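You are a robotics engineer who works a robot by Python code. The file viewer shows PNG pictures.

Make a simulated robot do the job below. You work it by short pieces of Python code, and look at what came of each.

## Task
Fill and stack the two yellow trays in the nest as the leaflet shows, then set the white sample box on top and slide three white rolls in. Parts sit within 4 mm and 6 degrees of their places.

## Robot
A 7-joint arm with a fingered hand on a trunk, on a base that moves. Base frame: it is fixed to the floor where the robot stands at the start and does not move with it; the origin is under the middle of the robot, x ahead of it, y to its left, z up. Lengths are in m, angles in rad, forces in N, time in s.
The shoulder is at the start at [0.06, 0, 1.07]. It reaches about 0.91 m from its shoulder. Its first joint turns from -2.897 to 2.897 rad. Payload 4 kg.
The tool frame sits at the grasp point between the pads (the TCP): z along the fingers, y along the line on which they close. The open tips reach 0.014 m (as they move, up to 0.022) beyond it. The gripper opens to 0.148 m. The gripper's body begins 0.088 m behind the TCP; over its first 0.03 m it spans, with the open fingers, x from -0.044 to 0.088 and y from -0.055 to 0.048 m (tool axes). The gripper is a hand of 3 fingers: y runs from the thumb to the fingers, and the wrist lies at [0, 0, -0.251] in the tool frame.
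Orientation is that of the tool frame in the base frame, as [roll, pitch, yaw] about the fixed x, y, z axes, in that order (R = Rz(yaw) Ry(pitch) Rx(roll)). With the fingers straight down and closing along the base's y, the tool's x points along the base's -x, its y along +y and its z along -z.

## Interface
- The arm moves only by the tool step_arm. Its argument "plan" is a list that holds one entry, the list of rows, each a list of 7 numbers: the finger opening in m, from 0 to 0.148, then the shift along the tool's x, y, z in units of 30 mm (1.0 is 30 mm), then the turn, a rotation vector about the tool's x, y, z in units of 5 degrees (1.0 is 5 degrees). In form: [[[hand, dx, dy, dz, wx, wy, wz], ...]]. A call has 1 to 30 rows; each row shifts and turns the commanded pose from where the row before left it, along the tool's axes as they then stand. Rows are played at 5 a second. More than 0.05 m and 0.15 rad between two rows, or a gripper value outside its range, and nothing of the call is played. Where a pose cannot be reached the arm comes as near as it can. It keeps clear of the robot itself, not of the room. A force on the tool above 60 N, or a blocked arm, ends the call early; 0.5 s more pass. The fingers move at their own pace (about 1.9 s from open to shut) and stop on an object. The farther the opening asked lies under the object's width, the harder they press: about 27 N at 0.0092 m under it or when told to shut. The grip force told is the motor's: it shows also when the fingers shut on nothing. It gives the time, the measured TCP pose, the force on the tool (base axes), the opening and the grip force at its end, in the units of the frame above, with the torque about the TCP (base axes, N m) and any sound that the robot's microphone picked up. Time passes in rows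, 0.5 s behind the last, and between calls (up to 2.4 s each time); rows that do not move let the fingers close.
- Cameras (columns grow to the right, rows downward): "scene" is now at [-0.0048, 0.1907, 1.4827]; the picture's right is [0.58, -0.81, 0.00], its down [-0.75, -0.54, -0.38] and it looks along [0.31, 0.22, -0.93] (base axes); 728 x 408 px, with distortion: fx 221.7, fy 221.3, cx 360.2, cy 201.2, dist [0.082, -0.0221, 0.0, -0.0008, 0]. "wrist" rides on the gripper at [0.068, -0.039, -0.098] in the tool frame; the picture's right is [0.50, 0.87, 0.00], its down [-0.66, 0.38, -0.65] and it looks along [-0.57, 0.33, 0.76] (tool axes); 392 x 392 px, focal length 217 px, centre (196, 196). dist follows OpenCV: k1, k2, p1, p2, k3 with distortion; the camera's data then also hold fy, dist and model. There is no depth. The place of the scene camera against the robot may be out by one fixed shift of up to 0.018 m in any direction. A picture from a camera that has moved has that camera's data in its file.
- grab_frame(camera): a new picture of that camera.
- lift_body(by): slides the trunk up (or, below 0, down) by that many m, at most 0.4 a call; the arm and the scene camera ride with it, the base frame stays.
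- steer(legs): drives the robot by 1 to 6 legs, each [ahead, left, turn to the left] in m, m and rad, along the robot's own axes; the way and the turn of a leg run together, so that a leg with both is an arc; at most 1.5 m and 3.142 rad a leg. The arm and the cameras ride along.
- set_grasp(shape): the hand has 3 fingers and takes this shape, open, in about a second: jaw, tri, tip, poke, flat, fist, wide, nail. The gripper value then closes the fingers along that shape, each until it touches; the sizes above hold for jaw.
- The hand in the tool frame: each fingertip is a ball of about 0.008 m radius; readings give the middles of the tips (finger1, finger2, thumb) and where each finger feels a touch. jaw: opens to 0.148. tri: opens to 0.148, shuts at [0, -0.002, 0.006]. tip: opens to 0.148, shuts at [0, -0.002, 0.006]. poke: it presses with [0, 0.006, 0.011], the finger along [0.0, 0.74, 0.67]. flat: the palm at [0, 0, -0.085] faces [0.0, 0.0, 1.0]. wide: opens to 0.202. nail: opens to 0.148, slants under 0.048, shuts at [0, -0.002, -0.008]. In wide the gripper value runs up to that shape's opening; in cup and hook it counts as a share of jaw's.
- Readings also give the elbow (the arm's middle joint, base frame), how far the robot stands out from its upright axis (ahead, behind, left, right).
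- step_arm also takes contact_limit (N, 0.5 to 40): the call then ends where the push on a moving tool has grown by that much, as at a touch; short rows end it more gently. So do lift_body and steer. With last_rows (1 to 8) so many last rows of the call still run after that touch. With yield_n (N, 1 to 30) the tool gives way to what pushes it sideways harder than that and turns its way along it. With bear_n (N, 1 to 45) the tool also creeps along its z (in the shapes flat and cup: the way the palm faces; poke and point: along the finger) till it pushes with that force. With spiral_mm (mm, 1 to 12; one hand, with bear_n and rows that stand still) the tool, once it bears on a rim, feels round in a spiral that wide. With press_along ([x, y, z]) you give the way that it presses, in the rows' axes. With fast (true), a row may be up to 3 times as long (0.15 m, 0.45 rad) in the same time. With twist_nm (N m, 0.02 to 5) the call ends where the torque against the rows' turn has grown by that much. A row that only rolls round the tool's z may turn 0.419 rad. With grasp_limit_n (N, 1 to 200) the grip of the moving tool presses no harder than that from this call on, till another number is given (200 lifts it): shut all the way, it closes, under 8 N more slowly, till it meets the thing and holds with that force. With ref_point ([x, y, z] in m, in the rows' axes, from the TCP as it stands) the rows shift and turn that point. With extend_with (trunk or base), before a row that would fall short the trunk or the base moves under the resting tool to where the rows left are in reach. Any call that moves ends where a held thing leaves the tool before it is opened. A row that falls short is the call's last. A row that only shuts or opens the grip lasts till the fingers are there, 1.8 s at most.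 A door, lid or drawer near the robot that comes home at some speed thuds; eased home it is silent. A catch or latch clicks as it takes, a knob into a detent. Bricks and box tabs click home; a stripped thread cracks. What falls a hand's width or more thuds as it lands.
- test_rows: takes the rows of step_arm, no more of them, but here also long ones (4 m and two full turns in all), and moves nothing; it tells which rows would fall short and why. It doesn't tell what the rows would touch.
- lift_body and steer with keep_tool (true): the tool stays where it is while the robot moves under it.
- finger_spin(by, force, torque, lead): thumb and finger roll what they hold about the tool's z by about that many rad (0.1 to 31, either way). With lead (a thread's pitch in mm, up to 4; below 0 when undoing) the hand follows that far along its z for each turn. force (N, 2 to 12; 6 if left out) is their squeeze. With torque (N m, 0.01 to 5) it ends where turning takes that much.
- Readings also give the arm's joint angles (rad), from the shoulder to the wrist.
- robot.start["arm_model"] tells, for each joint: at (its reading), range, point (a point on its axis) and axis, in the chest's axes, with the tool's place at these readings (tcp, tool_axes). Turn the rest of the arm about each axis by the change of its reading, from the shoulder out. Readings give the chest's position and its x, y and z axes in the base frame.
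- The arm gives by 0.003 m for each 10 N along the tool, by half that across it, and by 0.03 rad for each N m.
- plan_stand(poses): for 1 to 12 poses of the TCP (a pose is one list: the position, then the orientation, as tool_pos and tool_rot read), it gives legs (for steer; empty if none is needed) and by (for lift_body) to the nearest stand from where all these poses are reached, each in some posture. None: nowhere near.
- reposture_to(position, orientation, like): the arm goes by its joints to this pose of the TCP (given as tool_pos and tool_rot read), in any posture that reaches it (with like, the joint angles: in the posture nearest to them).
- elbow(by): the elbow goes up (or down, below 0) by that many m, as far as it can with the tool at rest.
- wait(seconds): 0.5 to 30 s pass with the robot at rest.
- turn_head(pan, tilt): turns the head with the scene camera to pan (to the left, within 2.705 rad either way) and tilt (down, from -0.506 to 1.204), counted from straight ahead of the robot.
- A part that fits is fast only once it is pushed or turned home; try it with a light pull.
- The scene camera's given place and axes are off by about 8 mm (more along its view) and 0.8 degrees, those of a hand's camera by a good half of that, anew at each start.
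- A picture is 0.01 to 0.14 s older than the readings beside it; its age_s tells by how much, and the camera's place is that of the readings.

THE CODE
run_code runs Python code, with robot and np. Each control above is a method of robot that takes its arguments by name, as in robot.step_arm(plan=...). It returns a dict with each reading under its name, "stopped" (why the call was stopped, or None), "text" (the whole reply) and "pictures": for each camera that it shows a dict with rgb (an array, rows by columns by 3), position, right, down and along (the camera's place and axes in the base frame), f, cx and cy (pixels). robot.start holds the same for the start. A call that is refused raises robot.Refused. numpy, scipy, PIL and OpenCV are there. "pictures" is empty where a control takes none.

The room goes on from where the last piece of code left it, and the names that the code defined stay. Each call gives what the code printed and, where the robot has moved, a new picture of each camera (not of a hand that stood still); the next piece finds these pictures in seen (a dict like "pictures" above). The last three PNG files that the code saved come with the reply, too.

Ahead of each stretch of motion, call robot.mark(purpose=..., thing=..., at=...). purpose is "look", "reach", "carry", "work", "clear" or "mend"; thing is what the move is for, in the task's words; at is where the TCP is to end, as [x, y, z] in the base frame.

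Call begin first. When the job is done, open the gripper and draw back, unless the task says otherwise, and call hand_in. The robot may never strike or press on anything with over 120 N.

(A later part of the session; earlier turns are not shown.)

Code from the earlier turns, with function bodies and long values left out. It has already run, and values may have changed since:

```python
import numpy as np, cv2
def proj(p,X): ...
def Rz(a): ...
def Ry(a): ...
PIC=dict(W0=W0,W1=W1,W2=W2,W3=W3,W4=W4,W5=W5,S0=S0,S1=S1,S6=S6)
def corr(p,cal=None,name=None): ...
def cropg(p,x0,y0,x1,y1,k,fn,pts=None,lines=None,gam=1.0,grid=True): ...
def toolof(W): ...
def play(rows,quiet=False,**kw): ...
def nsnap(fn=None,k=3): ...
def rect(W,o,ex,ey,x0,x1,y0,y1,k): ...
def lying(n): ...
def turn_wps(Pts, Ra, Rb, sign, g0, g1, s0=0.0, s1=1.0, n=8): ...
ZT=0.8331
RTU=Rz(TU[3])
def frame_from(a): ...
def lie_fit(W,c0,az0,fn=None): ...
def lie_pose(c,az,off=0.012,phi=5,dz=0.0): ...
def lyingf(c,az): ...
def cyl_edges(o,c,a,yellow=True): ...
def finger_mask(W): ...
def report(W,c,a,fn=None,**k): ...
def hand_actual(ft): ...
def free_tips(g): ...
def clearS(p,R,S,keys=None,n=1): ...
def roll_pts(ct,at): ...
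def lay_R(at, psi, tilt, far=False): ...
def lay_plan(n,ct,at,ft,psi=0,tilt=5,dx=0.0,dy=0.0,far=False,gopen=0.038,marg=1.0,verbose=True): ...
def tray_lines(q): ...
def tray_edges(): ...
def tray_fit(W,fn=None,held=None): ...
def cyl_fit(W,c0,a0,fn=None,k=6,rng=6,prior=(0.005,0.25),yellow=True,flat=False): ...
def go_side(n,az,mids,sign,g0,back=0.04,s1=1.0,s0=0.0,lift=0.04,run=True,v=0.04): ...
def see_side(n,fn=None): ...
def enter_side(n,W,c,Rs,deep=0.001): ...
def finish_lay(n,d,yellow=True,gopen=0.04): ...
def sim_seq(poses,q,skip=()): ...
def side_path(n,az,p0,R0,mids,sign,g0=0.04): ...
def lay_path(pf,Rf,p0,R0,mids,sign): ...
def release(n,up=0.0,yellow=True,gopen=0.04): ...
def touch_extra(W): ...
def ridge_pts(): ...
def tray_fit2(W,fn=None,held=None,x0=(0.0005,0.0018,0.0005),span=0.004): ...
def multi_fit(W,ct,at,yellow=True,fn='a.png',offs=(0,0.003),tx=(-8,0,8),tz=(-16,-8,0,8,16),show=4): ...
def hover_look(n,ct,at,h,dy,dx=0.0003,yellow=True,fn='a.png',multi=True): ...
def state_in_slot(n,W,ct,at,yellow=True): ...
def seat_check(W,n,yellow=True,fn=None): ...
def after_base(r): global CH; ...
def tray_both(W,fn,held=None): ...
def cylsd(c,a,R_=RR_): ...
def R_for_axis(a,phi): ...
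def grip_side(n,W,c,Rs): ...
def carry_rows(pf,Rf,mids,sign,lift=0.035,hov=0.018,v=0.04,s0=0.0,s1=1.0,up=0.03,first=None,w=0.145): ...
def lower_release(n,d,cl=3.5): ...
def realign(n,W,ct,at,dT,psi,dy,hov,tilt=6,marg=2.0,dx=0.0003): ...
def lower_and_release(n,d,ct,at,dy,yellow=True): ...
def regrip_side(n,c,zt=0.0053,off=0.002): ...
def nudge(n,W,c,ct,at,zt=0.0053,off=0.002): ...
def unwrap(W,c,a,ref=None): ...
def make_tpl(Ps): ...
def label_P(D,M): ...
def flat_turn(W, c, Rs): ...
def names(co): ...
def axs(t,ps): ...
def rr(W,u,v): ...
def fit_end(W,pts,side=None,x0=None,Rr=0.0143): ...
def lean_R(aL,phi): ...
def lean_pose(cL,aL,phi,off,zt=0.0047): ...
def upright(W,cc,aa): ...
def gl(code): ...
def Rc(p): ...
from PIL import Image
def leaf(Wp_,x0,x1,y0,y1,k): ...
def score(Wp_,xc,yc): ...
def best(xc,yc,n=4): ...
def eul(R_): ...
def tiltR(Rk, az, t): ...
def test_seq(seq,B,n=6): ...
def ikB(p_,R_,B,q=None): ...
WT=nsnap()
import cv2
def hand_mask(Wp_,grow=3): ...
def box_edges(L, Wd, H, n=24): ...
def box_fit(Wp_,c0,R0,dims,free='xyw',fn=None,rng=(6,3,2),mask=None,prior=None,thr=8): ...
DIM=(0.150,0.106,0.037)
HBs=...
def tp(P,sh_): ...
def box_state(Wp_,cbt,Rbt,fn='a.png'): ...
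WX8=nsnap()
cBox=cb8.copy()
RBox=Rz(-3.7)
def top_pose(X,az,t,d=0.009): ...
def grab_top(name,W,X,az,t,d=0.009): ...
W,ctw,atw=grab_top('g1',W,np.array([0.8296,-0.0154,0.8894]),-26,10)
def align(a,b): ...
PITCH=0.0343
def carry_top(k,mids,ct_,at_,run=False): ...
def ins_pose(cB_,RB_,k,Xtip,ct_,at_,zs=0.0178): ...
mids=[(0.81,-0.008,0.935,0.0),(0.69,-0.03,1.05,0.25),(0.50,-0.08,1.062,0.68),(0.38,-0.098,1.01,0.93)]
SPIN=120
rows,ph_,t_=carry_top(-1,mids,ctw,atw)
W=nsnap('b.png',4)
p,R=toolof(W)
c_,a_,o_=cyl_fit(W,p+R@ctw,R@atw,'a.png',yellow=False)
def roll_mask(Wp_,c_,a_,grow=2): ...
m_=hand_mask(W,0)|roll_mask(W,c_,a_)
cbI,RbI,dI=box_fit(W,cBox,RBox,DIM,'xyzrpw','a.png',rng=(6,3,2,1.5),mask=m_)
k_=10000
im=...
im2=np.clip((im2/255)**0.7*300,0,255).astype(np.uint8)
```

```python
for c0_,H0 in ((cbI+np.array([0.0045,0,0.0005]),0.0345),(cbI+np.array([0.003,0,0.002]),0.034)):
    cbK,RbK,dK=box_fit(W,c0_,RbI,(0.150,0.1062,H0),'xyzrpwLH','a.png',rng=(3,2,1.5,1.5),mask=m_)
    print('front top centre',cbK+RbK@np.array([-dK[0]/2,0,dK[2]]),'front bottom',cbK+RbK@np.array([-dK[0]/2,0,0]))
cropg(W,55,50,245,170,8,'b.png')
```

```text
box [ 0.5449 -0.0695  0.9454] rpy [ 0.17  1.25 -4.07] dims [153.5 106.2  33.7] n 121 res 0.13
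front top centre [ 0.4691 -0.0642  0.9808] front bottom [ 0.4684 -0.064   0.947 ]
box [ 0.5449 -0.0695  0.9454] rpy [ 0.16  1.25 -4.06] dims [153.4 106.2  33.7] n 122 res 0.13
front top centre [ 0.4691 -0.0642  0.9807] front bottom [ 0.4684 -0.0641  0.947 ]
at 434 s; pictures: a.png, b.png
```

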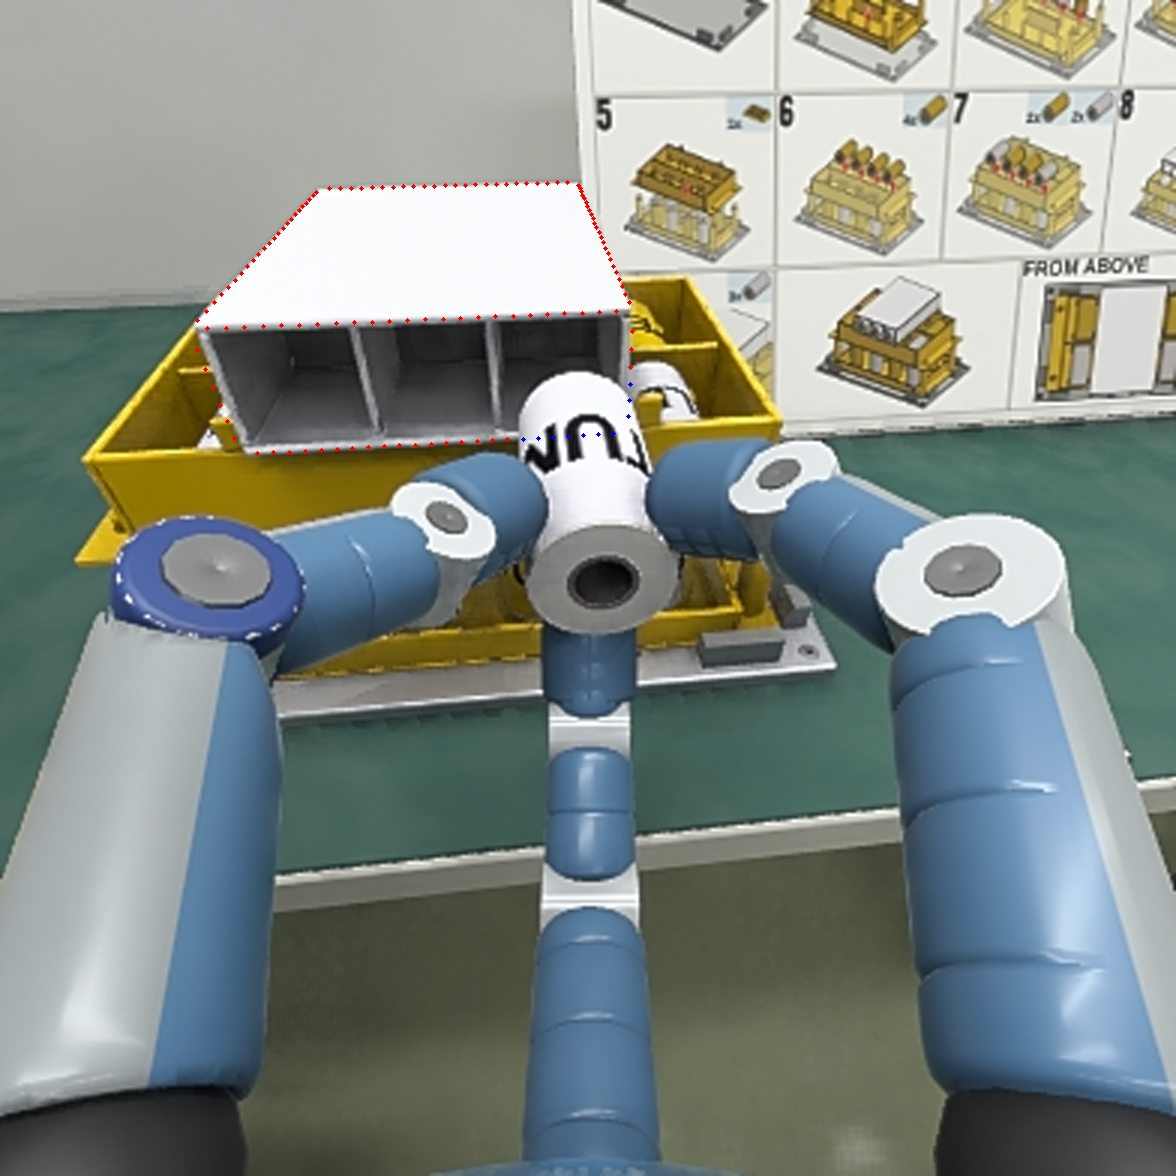

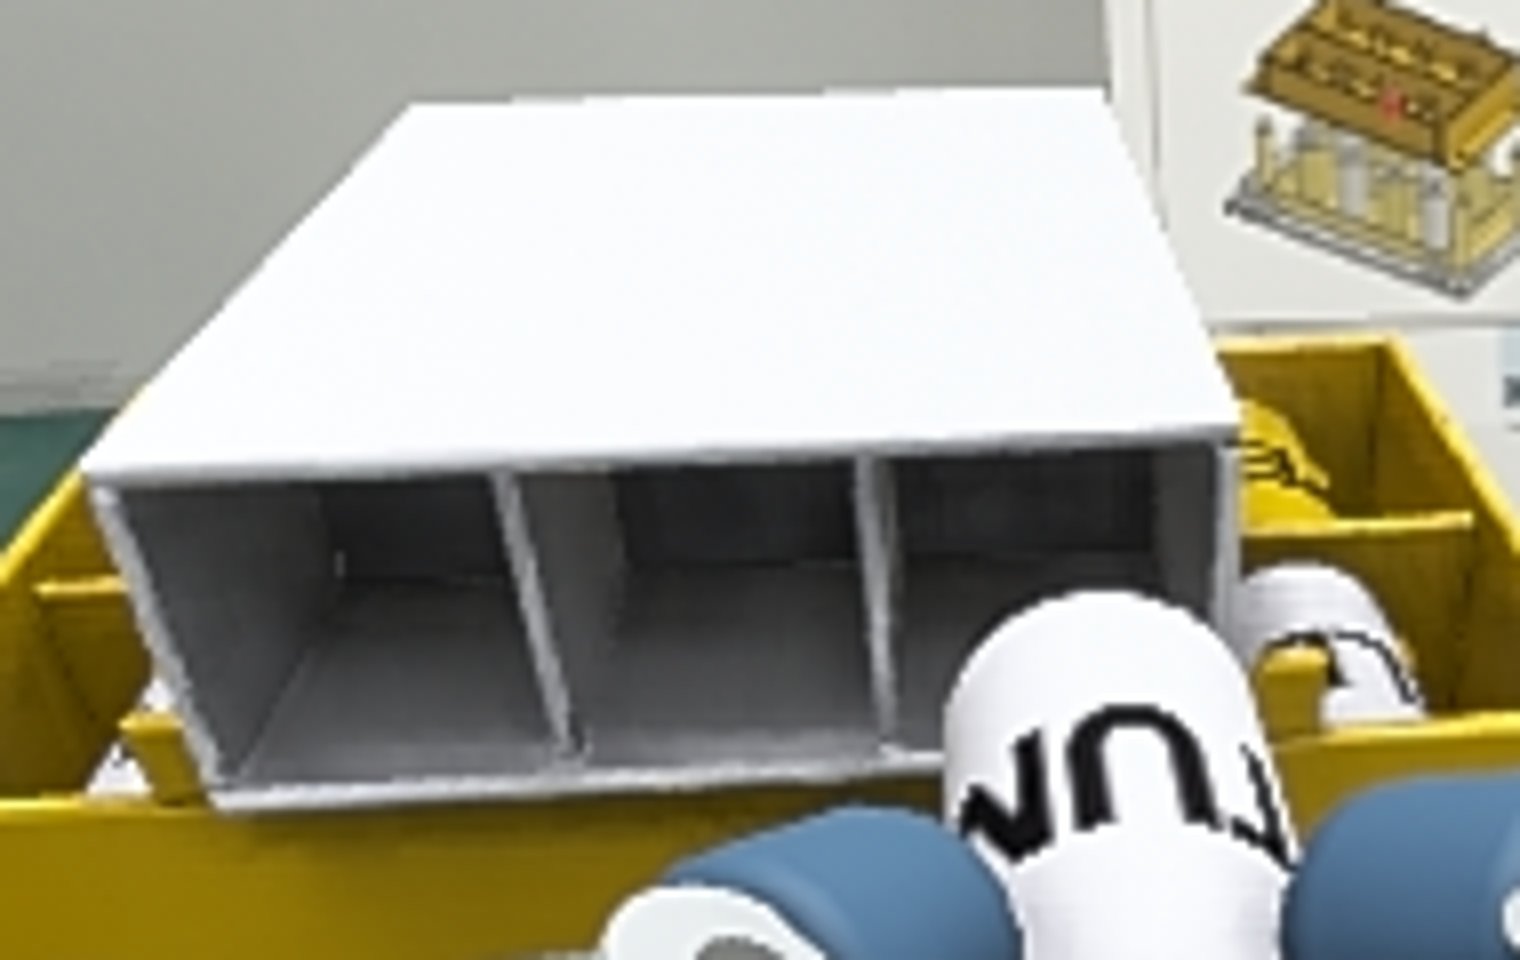

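```python
cb0=np.array([0.856,0.2712,ZT]); Rb0=Rz(0.7)
out=[]
for nm in ('WB0','WB1','WB2','WB3','WB4','WB5'):
    Wp_=globals()[nm]; q_=corr(Wp_)
    print(nm,(Rb0.T@(q_['position']-cb0)).round(3))
    im=np.asarray(rect(Wp_,cb0+Rb0@np.array([-0.075,0,0]),-Rb0[:,1],Rb0[:,2],-0.07,0.07,-0.015,0.05,5000)).astype(np.uint8)[:325,:700].copy()
    for Z in (0,37): cv2.line(im,(0,int((50-Z)*5)),(25,int((50-Z)*5)),(255,0,0),1)
    out.append(im)
Image.fromarray(np.vstack([np.hstack(out[0:2]),np.hstack(out[2:4]),np.hstack(out[4:6])])).save('a.png')
# any stored view that sees the box's right side from low down
L_=[]
for k,v in PIC.items():
    if not k.startswith('W') or int(k[1:])>158: continue
    try:
        q_=corr(v); rel_=Rb0.T@(q_['position']-cb0); uv=np.ravel(proj(q_,cb0+[0,-0.053,0.01])); d=(cb0-q_['position'])@q_['along']
        if d>0 and uv.min()>5 and uv.max()<387: L_.append((round(float(np.linalg.norm(rel_)),3),k,rel_.round(2).tolist(),uv.round().tolist()))
    except Exception as e_: pass
L_.sort(); [print(l) for l in L_[:25]]
```

```text
WB0 [-0.381  0.056  0.283]
WB1 [-0.478  0.175  0.108]
WB2 [-0.443  0.162  0.094]
WB3 [-0.432 -0.002  0.105]
WB4 [-0.397 -0.02   0.095]
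WB5 [-0.405  0.159  0.106]
(0.245, 'W55', [-0.12, -0.19, 0.09], [173.0, 265.0])
(0.247, 'W56', [-0.12, -0.19, 0.1], [176.0, 265.0])
(0.247, 'W57', [-0.12, -0.19, 0.1], [176.0, 265.0])
(0.248, 'W39', [-0.2, 0.09, 0.13], [322.0, 269.0])
(0.267, 'W54', [-0.16, -0.18, 0.11], [183.0, 230.0])
(0.274, 'W63', [-0.1, -0.24, 0.09], [155.0, 345.0])
(0.275, 'W64', [-0.1, -0.24, 0.09], [156.0, 345.0])
(0.285, 'W62', [-0.14, -0.22, 0.11], [169.0, 295.0])
(0.289, 'W44', [-0.2, -0.17, 0.11], [161.0, 376.0])
(0.289, 'W45', [-0.2, -0.17, 0.11], [161.0, 376.0])
(0.289, 'W46', [-0.2, -0.17, 0.11], [161.0, 376.0])
(0.298, 'W43', [-0.22, -0.14, 0.14], [174.0, 324.0])
(0.316, 'W38', [-0.2, 0.09, 0.23], [290.0, 200.0])
(0.33, 'W40', [-0.23, 0.07, 0.23], [314.0, 202.0])
(0.409, 'W106', [-0.4, -0.02, 0.09], [167.0, 110.0])
(0.409, 'W107', [-0.4, -0.02, 0.1], [169.0, 112.0])
(0.424, 'W5', [-0.34, 0.11, 0.24], [335.0, 241.0])
(0.445, 'W105', [-0.43, -0.0, 0.11], [172.0, 105.0])
(0.478, 'W88', [-0.38, 0.06, 0.28], [310.0, 198.0])
(0.919, 'W75', [-0.38, -0.83, 0.09], [82.0, 298.0])
(0.919, 'W76', [-0.38, -0.83, 0.1], [83.0, 299.0])
(0.934, 'W74', [-0.42, -0.83, 0.11], [90.0, 287.0])
(0.986, 'W0', [-0.72, -0.56, 0.38], [219.0, 303.0])
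(1.0, 'W82', [-0.13, -0.99, 0.09], [82.0, 291.0])
(1.0, 'W83', [-0.13, -0.99, 0.1], [83.0, 290.0])
at 434 s; pictures: a.png
```

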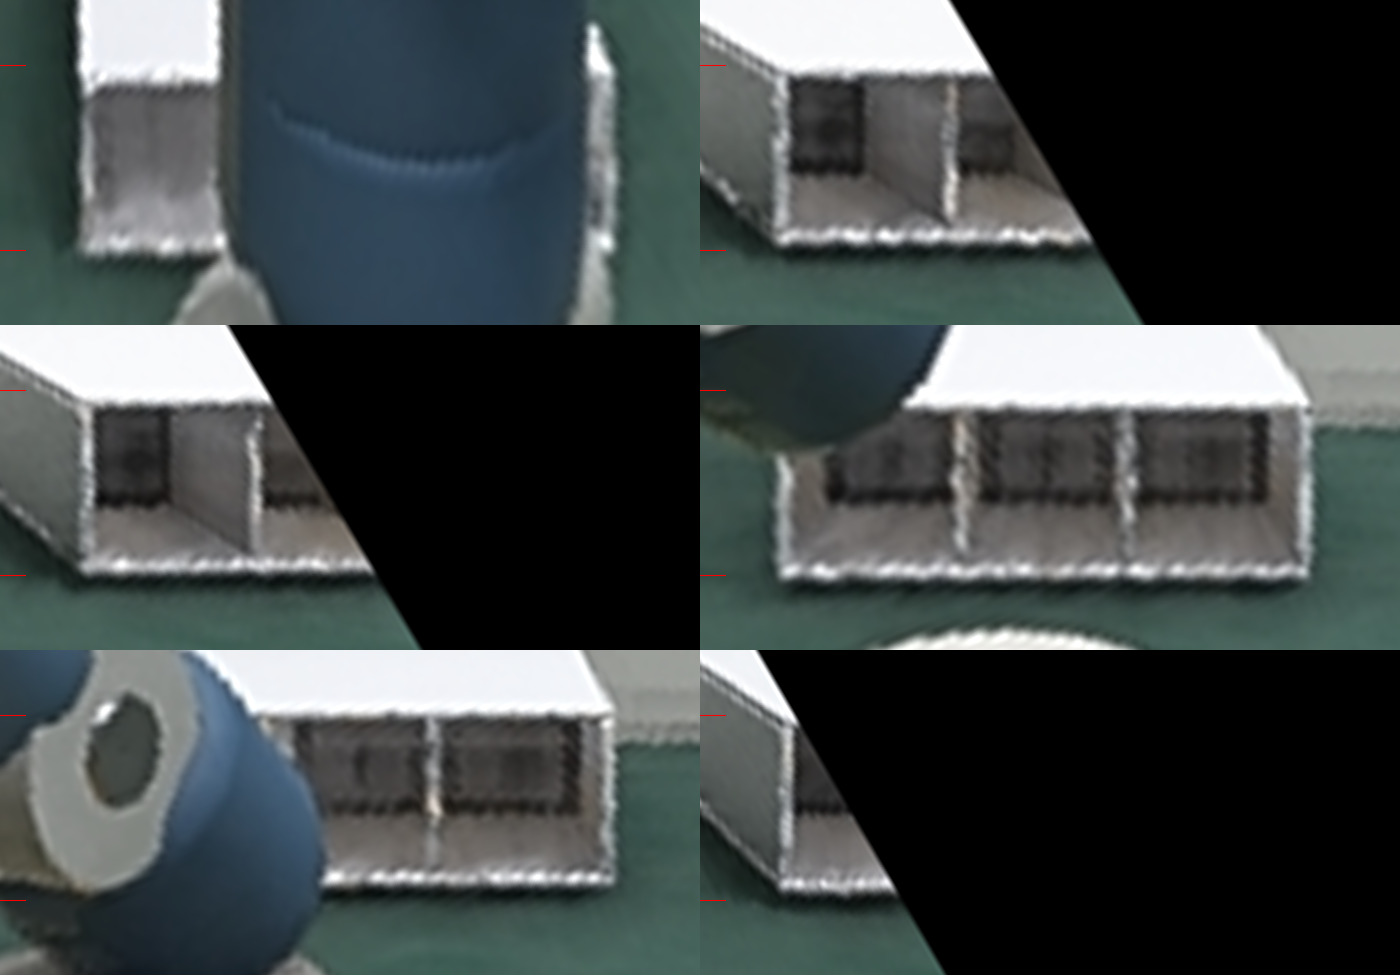

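```python
out=[]
for nm in ('W55','W57','W54','W63','W62','W43'):
    Wp_=PIC[nm]
    im=np.asarray(rect(Wp_,cb0+Rb0@np.array([0,-0.053,0]),Rb0[:,0],Rb0[:,2],-0.09,0.09,-0.015,0.05,4200)).astype(float)[:270,:750]
    im=np.clip((im/255)**0.75*270,0,255).astype(np.uint8).copy()
    for Z in (0,37): cv2.line(im,(0,int((50-Z)*4.2)),(25,int((50-Z)*4.2)),(255,0,0),1)
    out.append(im)
Image.fromarray(np.vstack([np.hstack(out[0:2]),np.hstack(out[2:4]),np.hstack(out[4:6])])).save('a.png')
cropg(PIC['W39'],250,170,392,330,8,'b.png')
```

```text
at 434 s; pictures: a.png, b.png
```

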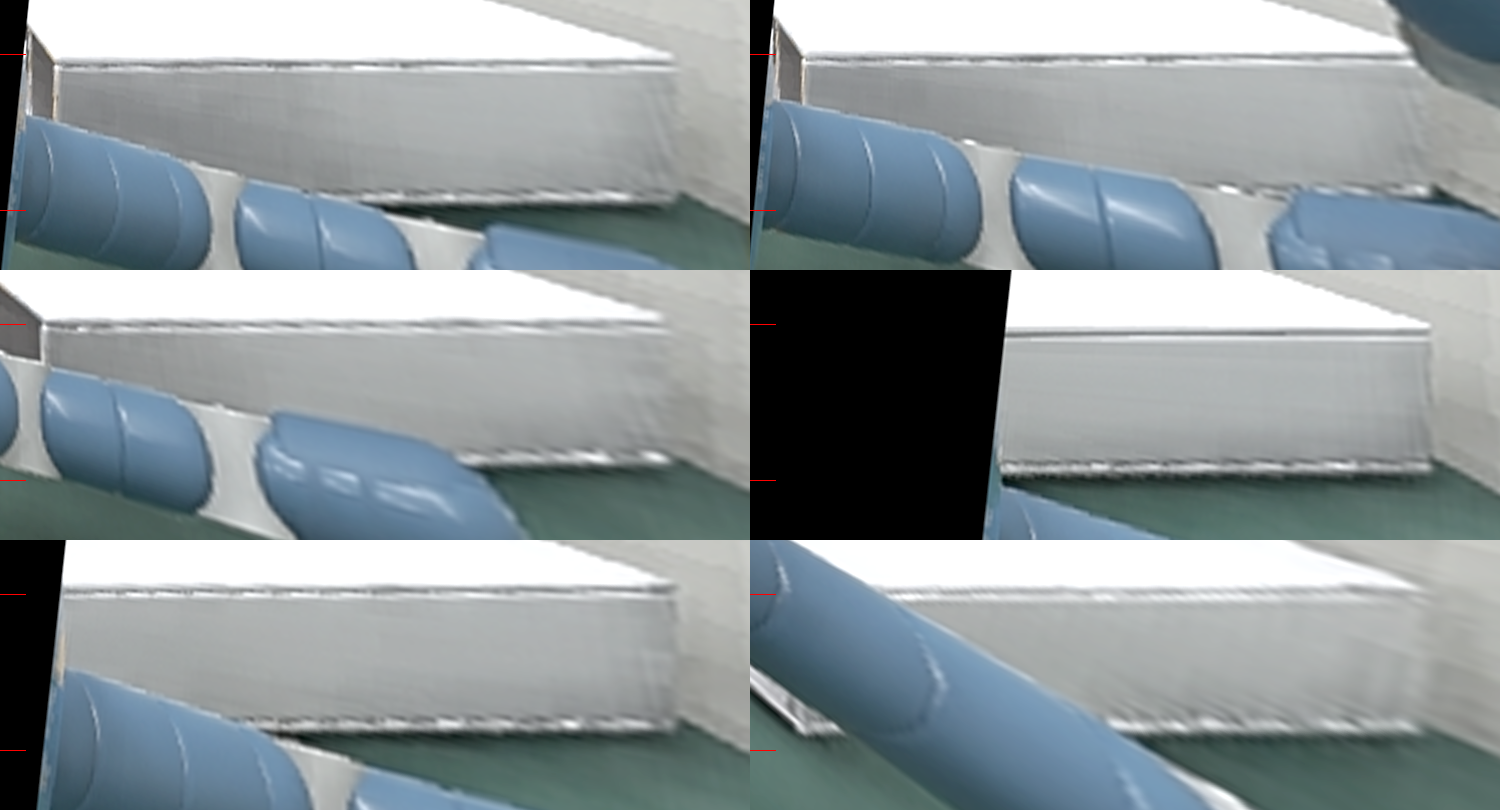

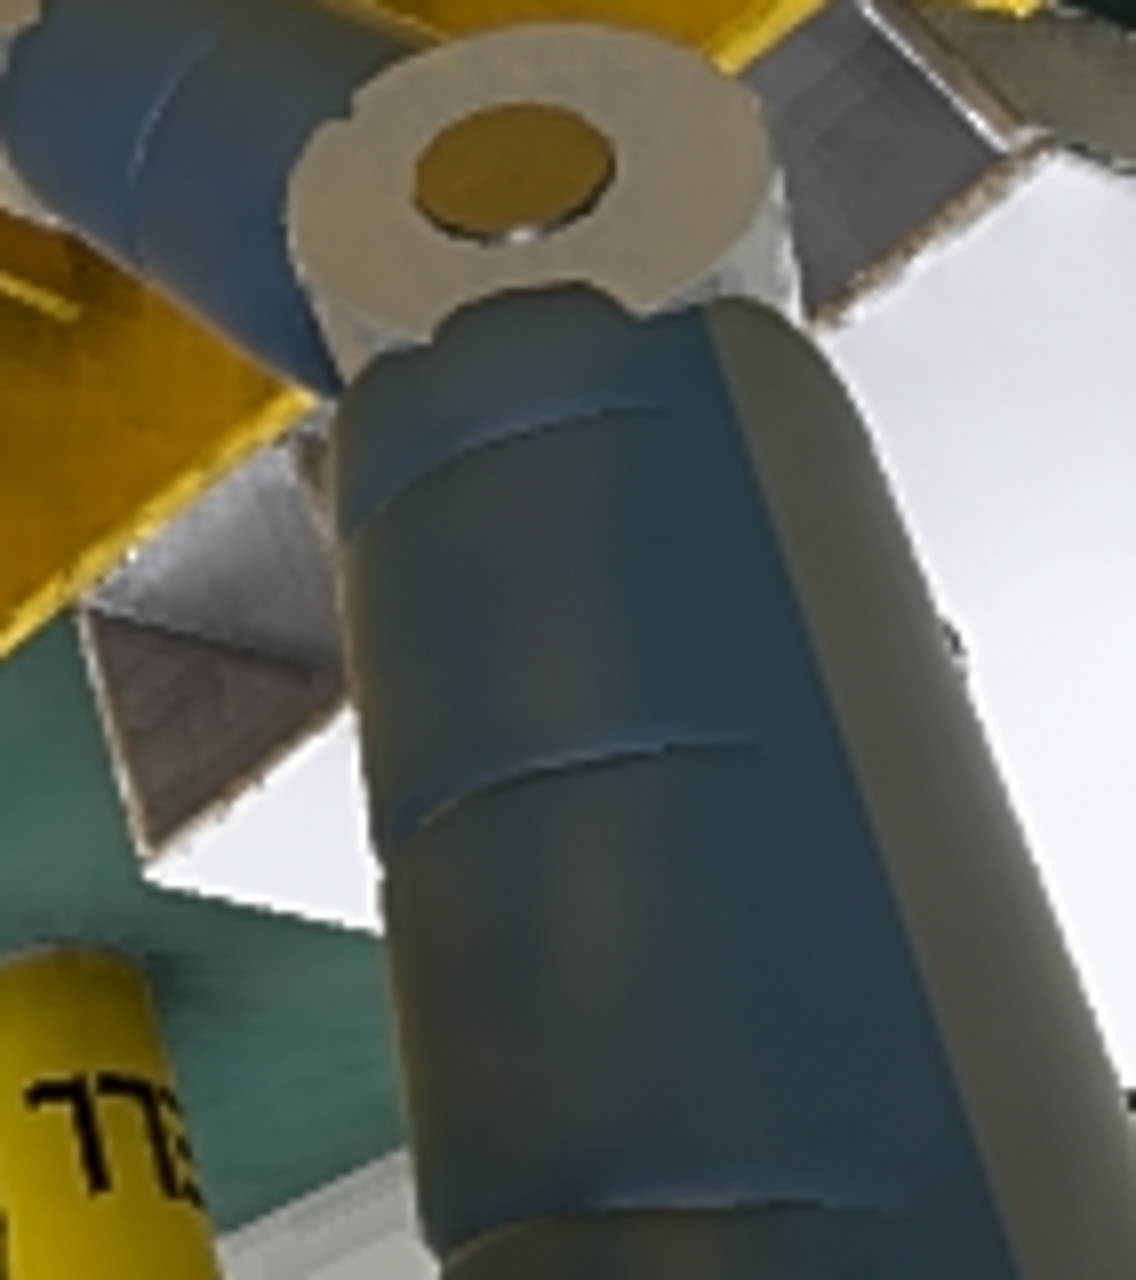

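```python
out=[]
for Wp_,nm,zz in ((WX8,'X8',0.9428),(WX8,'X8b',0.9465)):
    q_=corr(Wp_); o0=np.array([0.5453,-0.0701,zz]); print(nm,(RTU.T@(q_['position']-o0)).round(4))
    im=np.asarray(rect(Wp_,o0,RTU[:,0],RTU[:,1],-0.085,0.075,0.04,0.085,9500)).astype(np.uint8).copy()
    for X in range(-80,76,5): cv2.line(im,(int((X+85)*9.5),0),(int((X+85)*9.5),20 if X%10==0 else 10),(255,0,0),1)
    for Y in range(40,86,5): cv2.line(im,(0,int((85-Y)*9.5)),(14,int((85-Y)*9.5)),(255,0,0),1)
    out.append(im)
Image.fromarray(np.vstack(out)).save('a.png')
q_=corr(WT); o0=np.array([0.5462,-0.0702,0.9437]); print((RTU.T@(q_['position']-o0)).round(4))
im=np.asarray(rect(WT,o0,RTU[:,0],RTU[:,1],-0.085,0.075,-0.02,0.085,9500)).astype(np.uint8).copy()
for X in range(-80,76,5): cv2.line(im,(int((X+85)*9.5),0),(int((X+85)*9.5),20 if X%10==0 else 10),(255,0,0),1)
Image.fromarray(im).save('b.png')
```

```text
X8 [-0.0684  0.0672  0.1173]
X8b [-0.0684  0.0672  0.1136]
[-0.0031  0.0946  0.1661]
at 434 s; pictures: a.png, b.png
```

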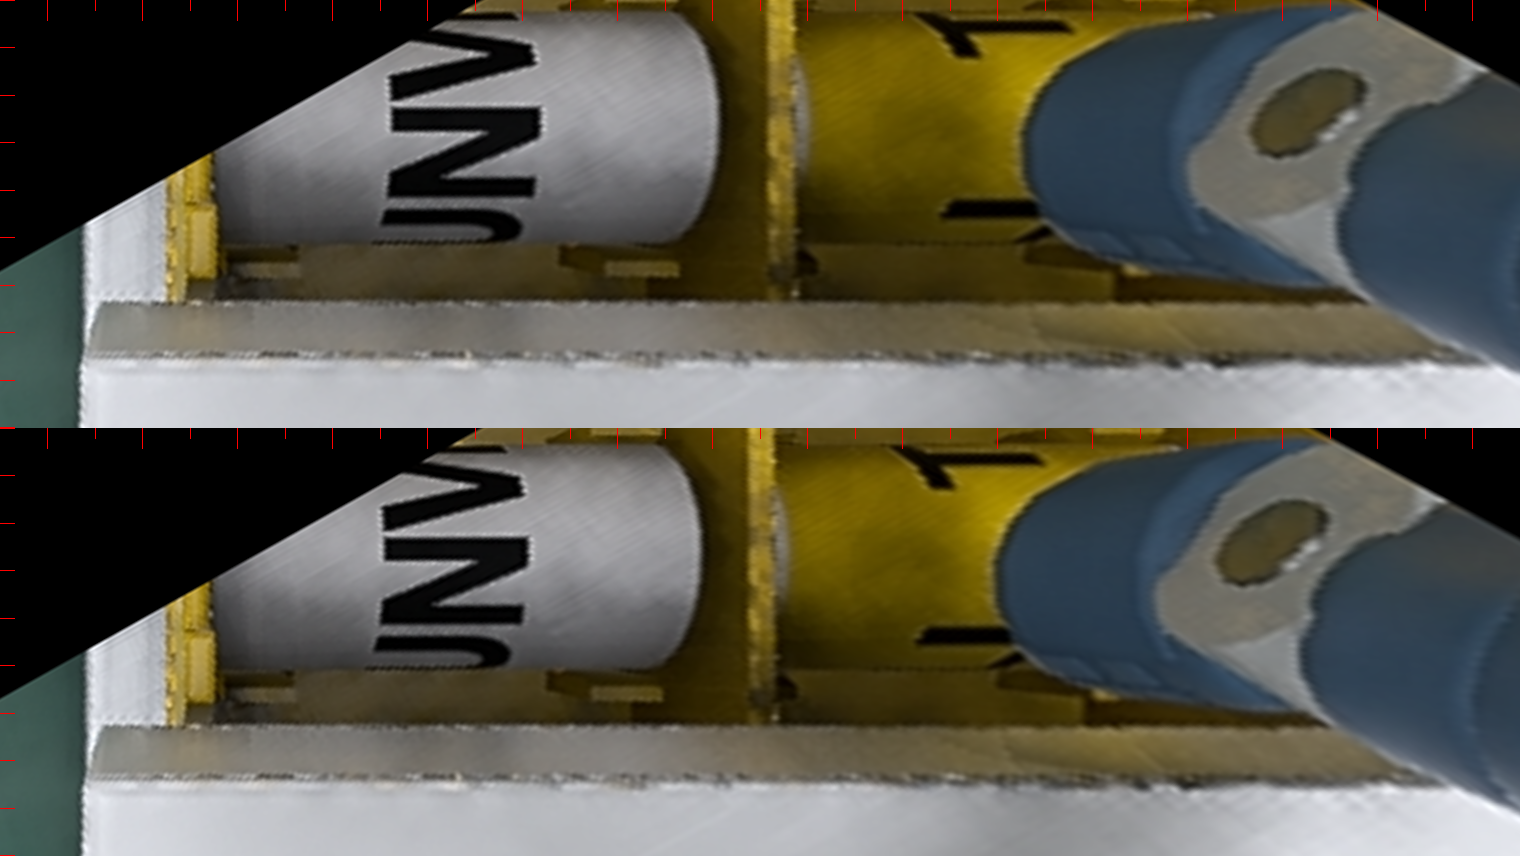

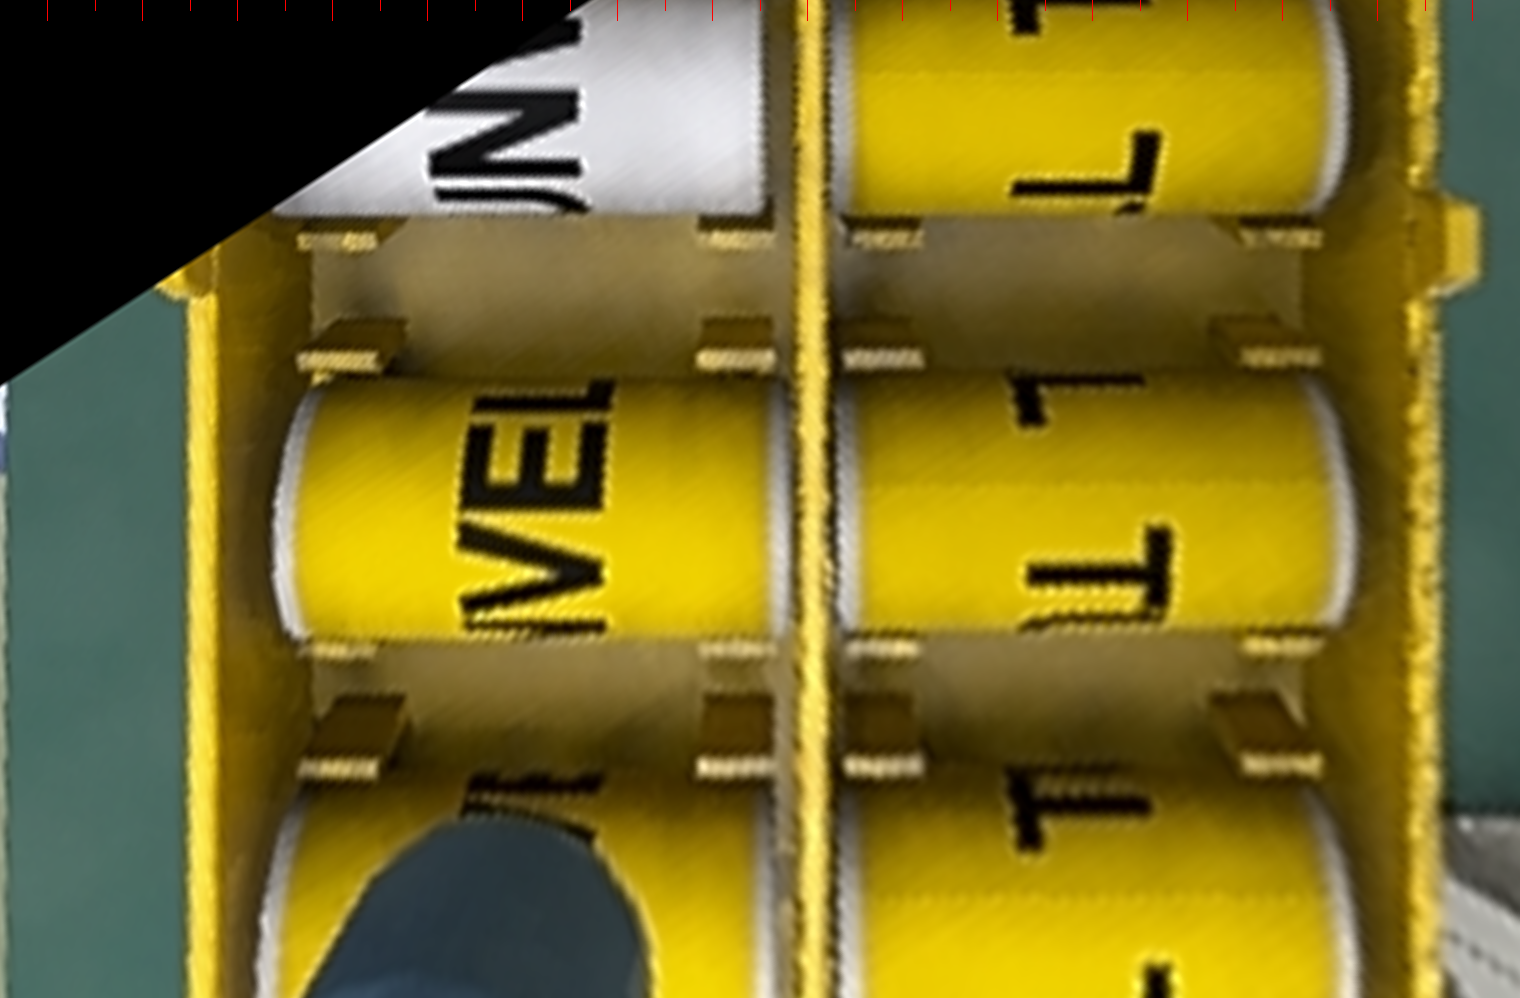

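```python
out=[]
for nm in ('WB1','WB2','WB3','WB4','W105','W106','W107'):
    Wp_=globals()[nm] if nm.startswith('WB') else PIC[nm]
    im=np.asarray(rect(Wp_,cb0+Rb0@np.array([-0.075,0,0]),-Rb0[:,1],Rb0[:,2],-0.07,0.07,-0.012,0.010,10000)).astype(np.float32)[:220,:1400]
    im=cv2.blur(im,(41,1))
    out.append(np.clip(im*2.0,0,255).astype(np.uint8))
Image.fromarray(np.vstack(out)).save('a.png')
out=[]
for nm in ('WB1','WB2','WB5'):
    Wp_=globals()[nm]
    im=np.asarray(rect(Wp_,cb0+Rb0@np.array([0,0.053,0]),-Rb0[:,0],Rb0[:,2],-0.085,0.085,-0.012,0.012,8500)).astype(np.float32)[:200,:1440]
    out.append(np.clip(im*2.0,0,255).astype(np.uint8))
for nm in ('W55','W63','W64','W62','W44'):
    im=np.asarray(rect(PIC[nm],cb0+Rb0@np.array([0,-0.053,0]),Rb0[:,0],Rb0[:,2],-0.085,0.085,-0.012,0.012,8500)).astype(np.float32)[:200,:1440]
    out.append(np.clip(im*2.5,0,255).astype(np.uint8))
Image.fromarray(np.vstack(out)).save('b.png')
```

```text
at 434 s; pictures: a.png, b.png
```

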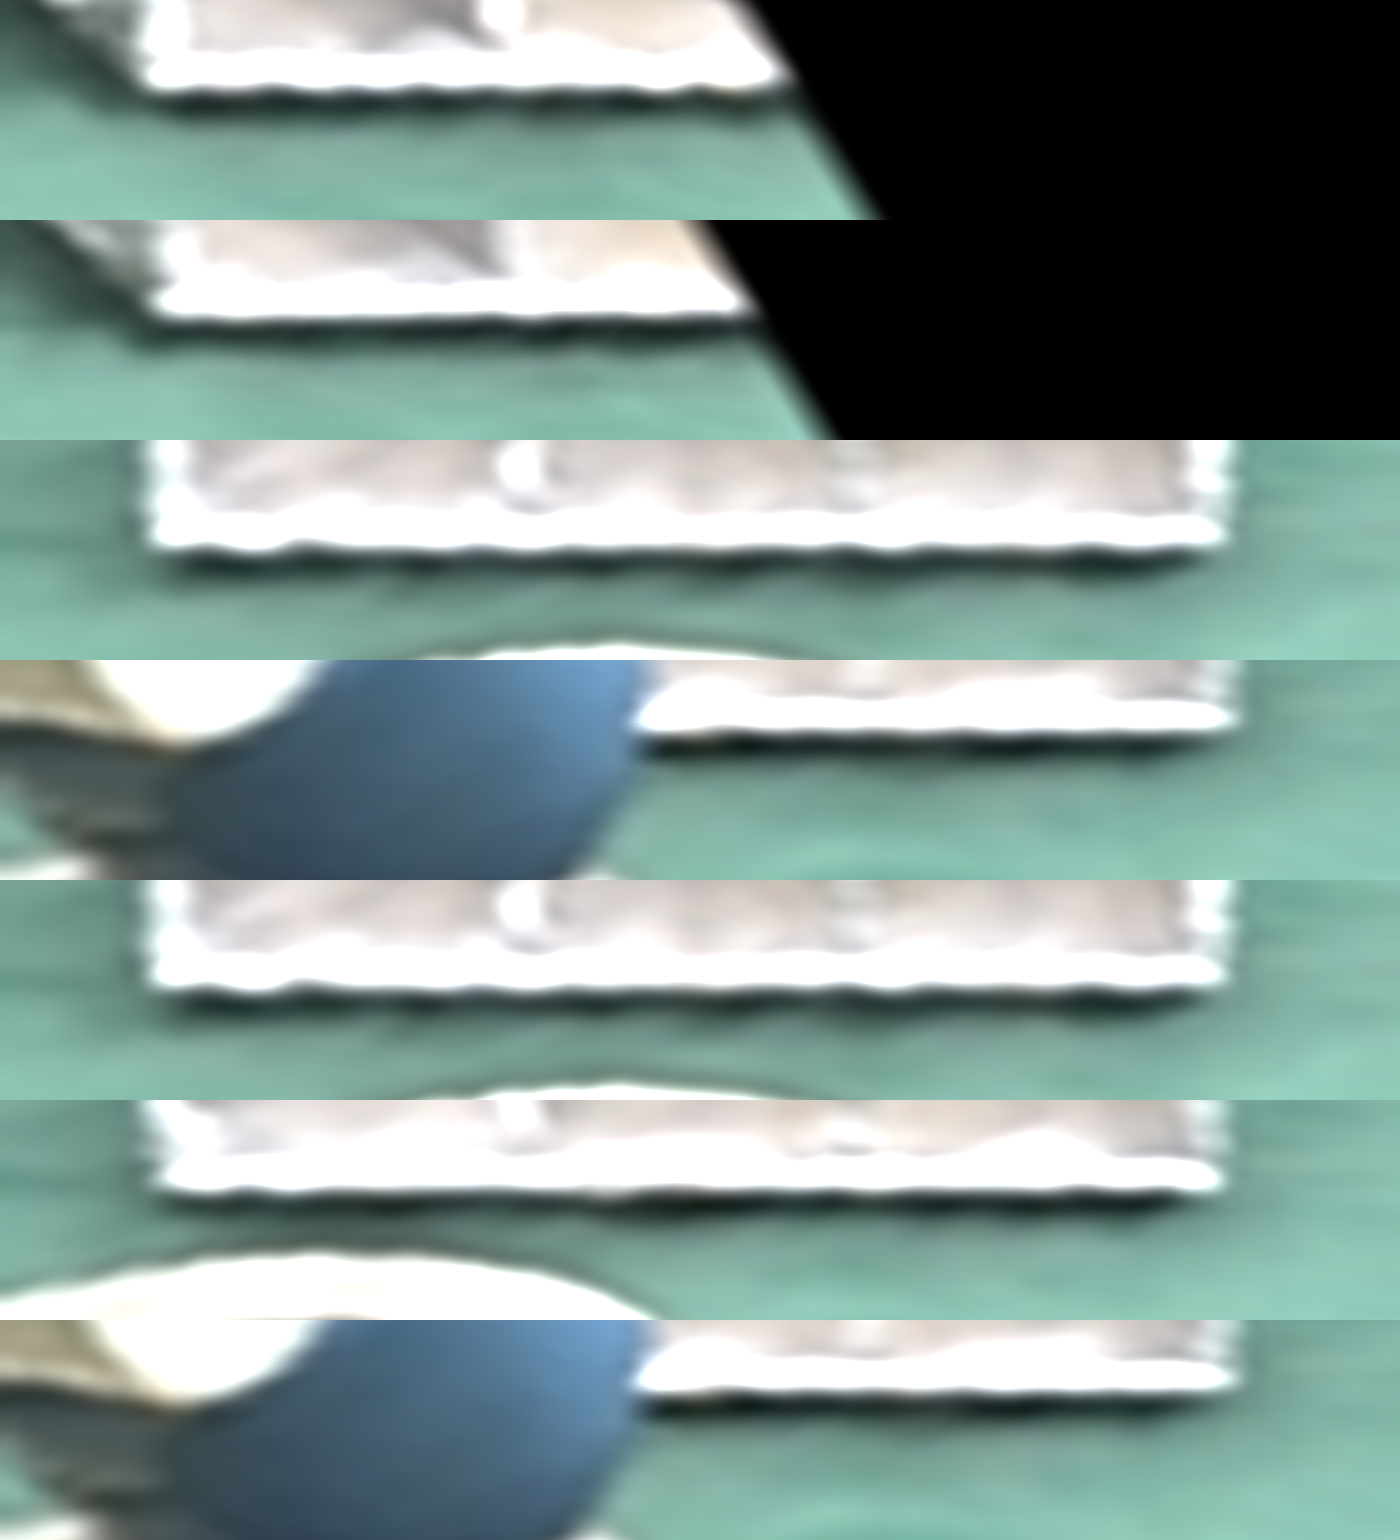

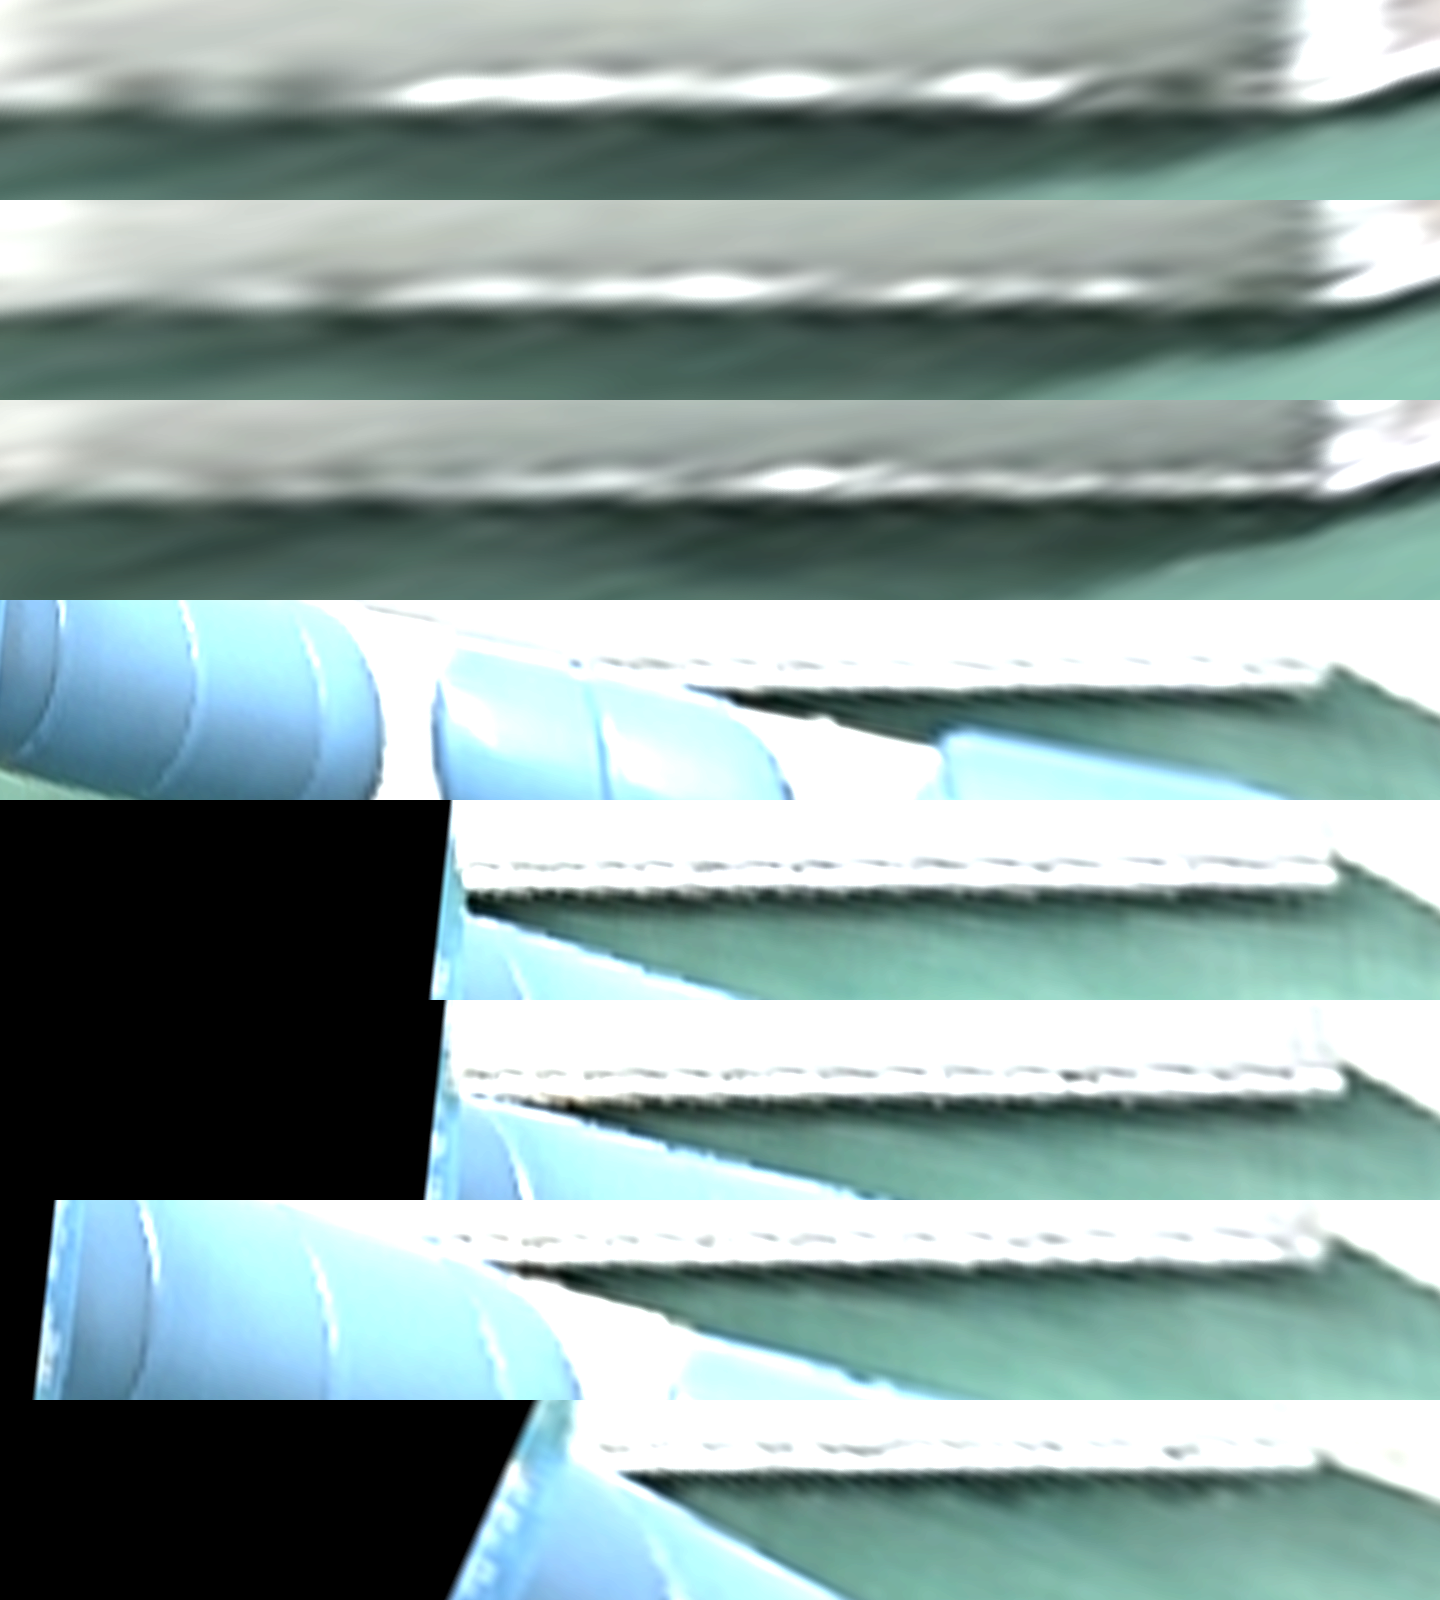

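```python
def face_img(Wp_,F0,Rf,k=10000):
    return np.asarray(rect(Wp_,F0,-Rf[:,1],Rf[:,2],-0.07,0.07,-0.01,0.045,k)).astype(np.float32)[:550,:1400]
F0=np.array([0.4715,-0.0644,0.9453]); Rf=Rz(-4.0)@Ry(1.1)
im=face_img(W,F0,Rf); g=im.min(2)
def prof_plot(profs,fn,ticks):
    H_=260*len(profs); C=np.full((H_,1400,3),255,np.uint8)
    for i,(x_,y_) in enumerate(profs):
        xs=(x_-x_.min())/(x_.max()-x_.min())*1399
        for t in np.arange(np.ceil(x_.min()),x_.max(),1):
            u=int((t-x_.min())/(x_.max()-x_.min())*1399)
            if t%ticks[i]==0: cv2.line(C,(u,260*i),(u,260*i+258),(200,200,255),1); cv2.putText(C,'%d'%t,(u+1,260*i+12),0,0.4,(0,0,255))
        cv2.polylines(C,[np.stack([xs,260*i+258-y_],1).astype(np.int32)],False,(0,0,0),1)
    Image.fromarray(C).save(fn)
Yax=70-(np.arange(1400)+0.5)/10; Zax=45-(np.arange(550)+0.5)/10
prof_plot([(-Yax,g[140:220].mean(0)),(-Yax,g[300:380].mean(0)),(Zax[::-1],g[:,260:500].mean(1)[::-1]),(Zax[::-1],g[:,620:840].mean(1)[::-1])],'b.png',[5,5,2,2])
Image.fromarray(im.astype(np.uint8)).save('a.png')
```

```text
at 434 s; pictures: b.png, a.png
```

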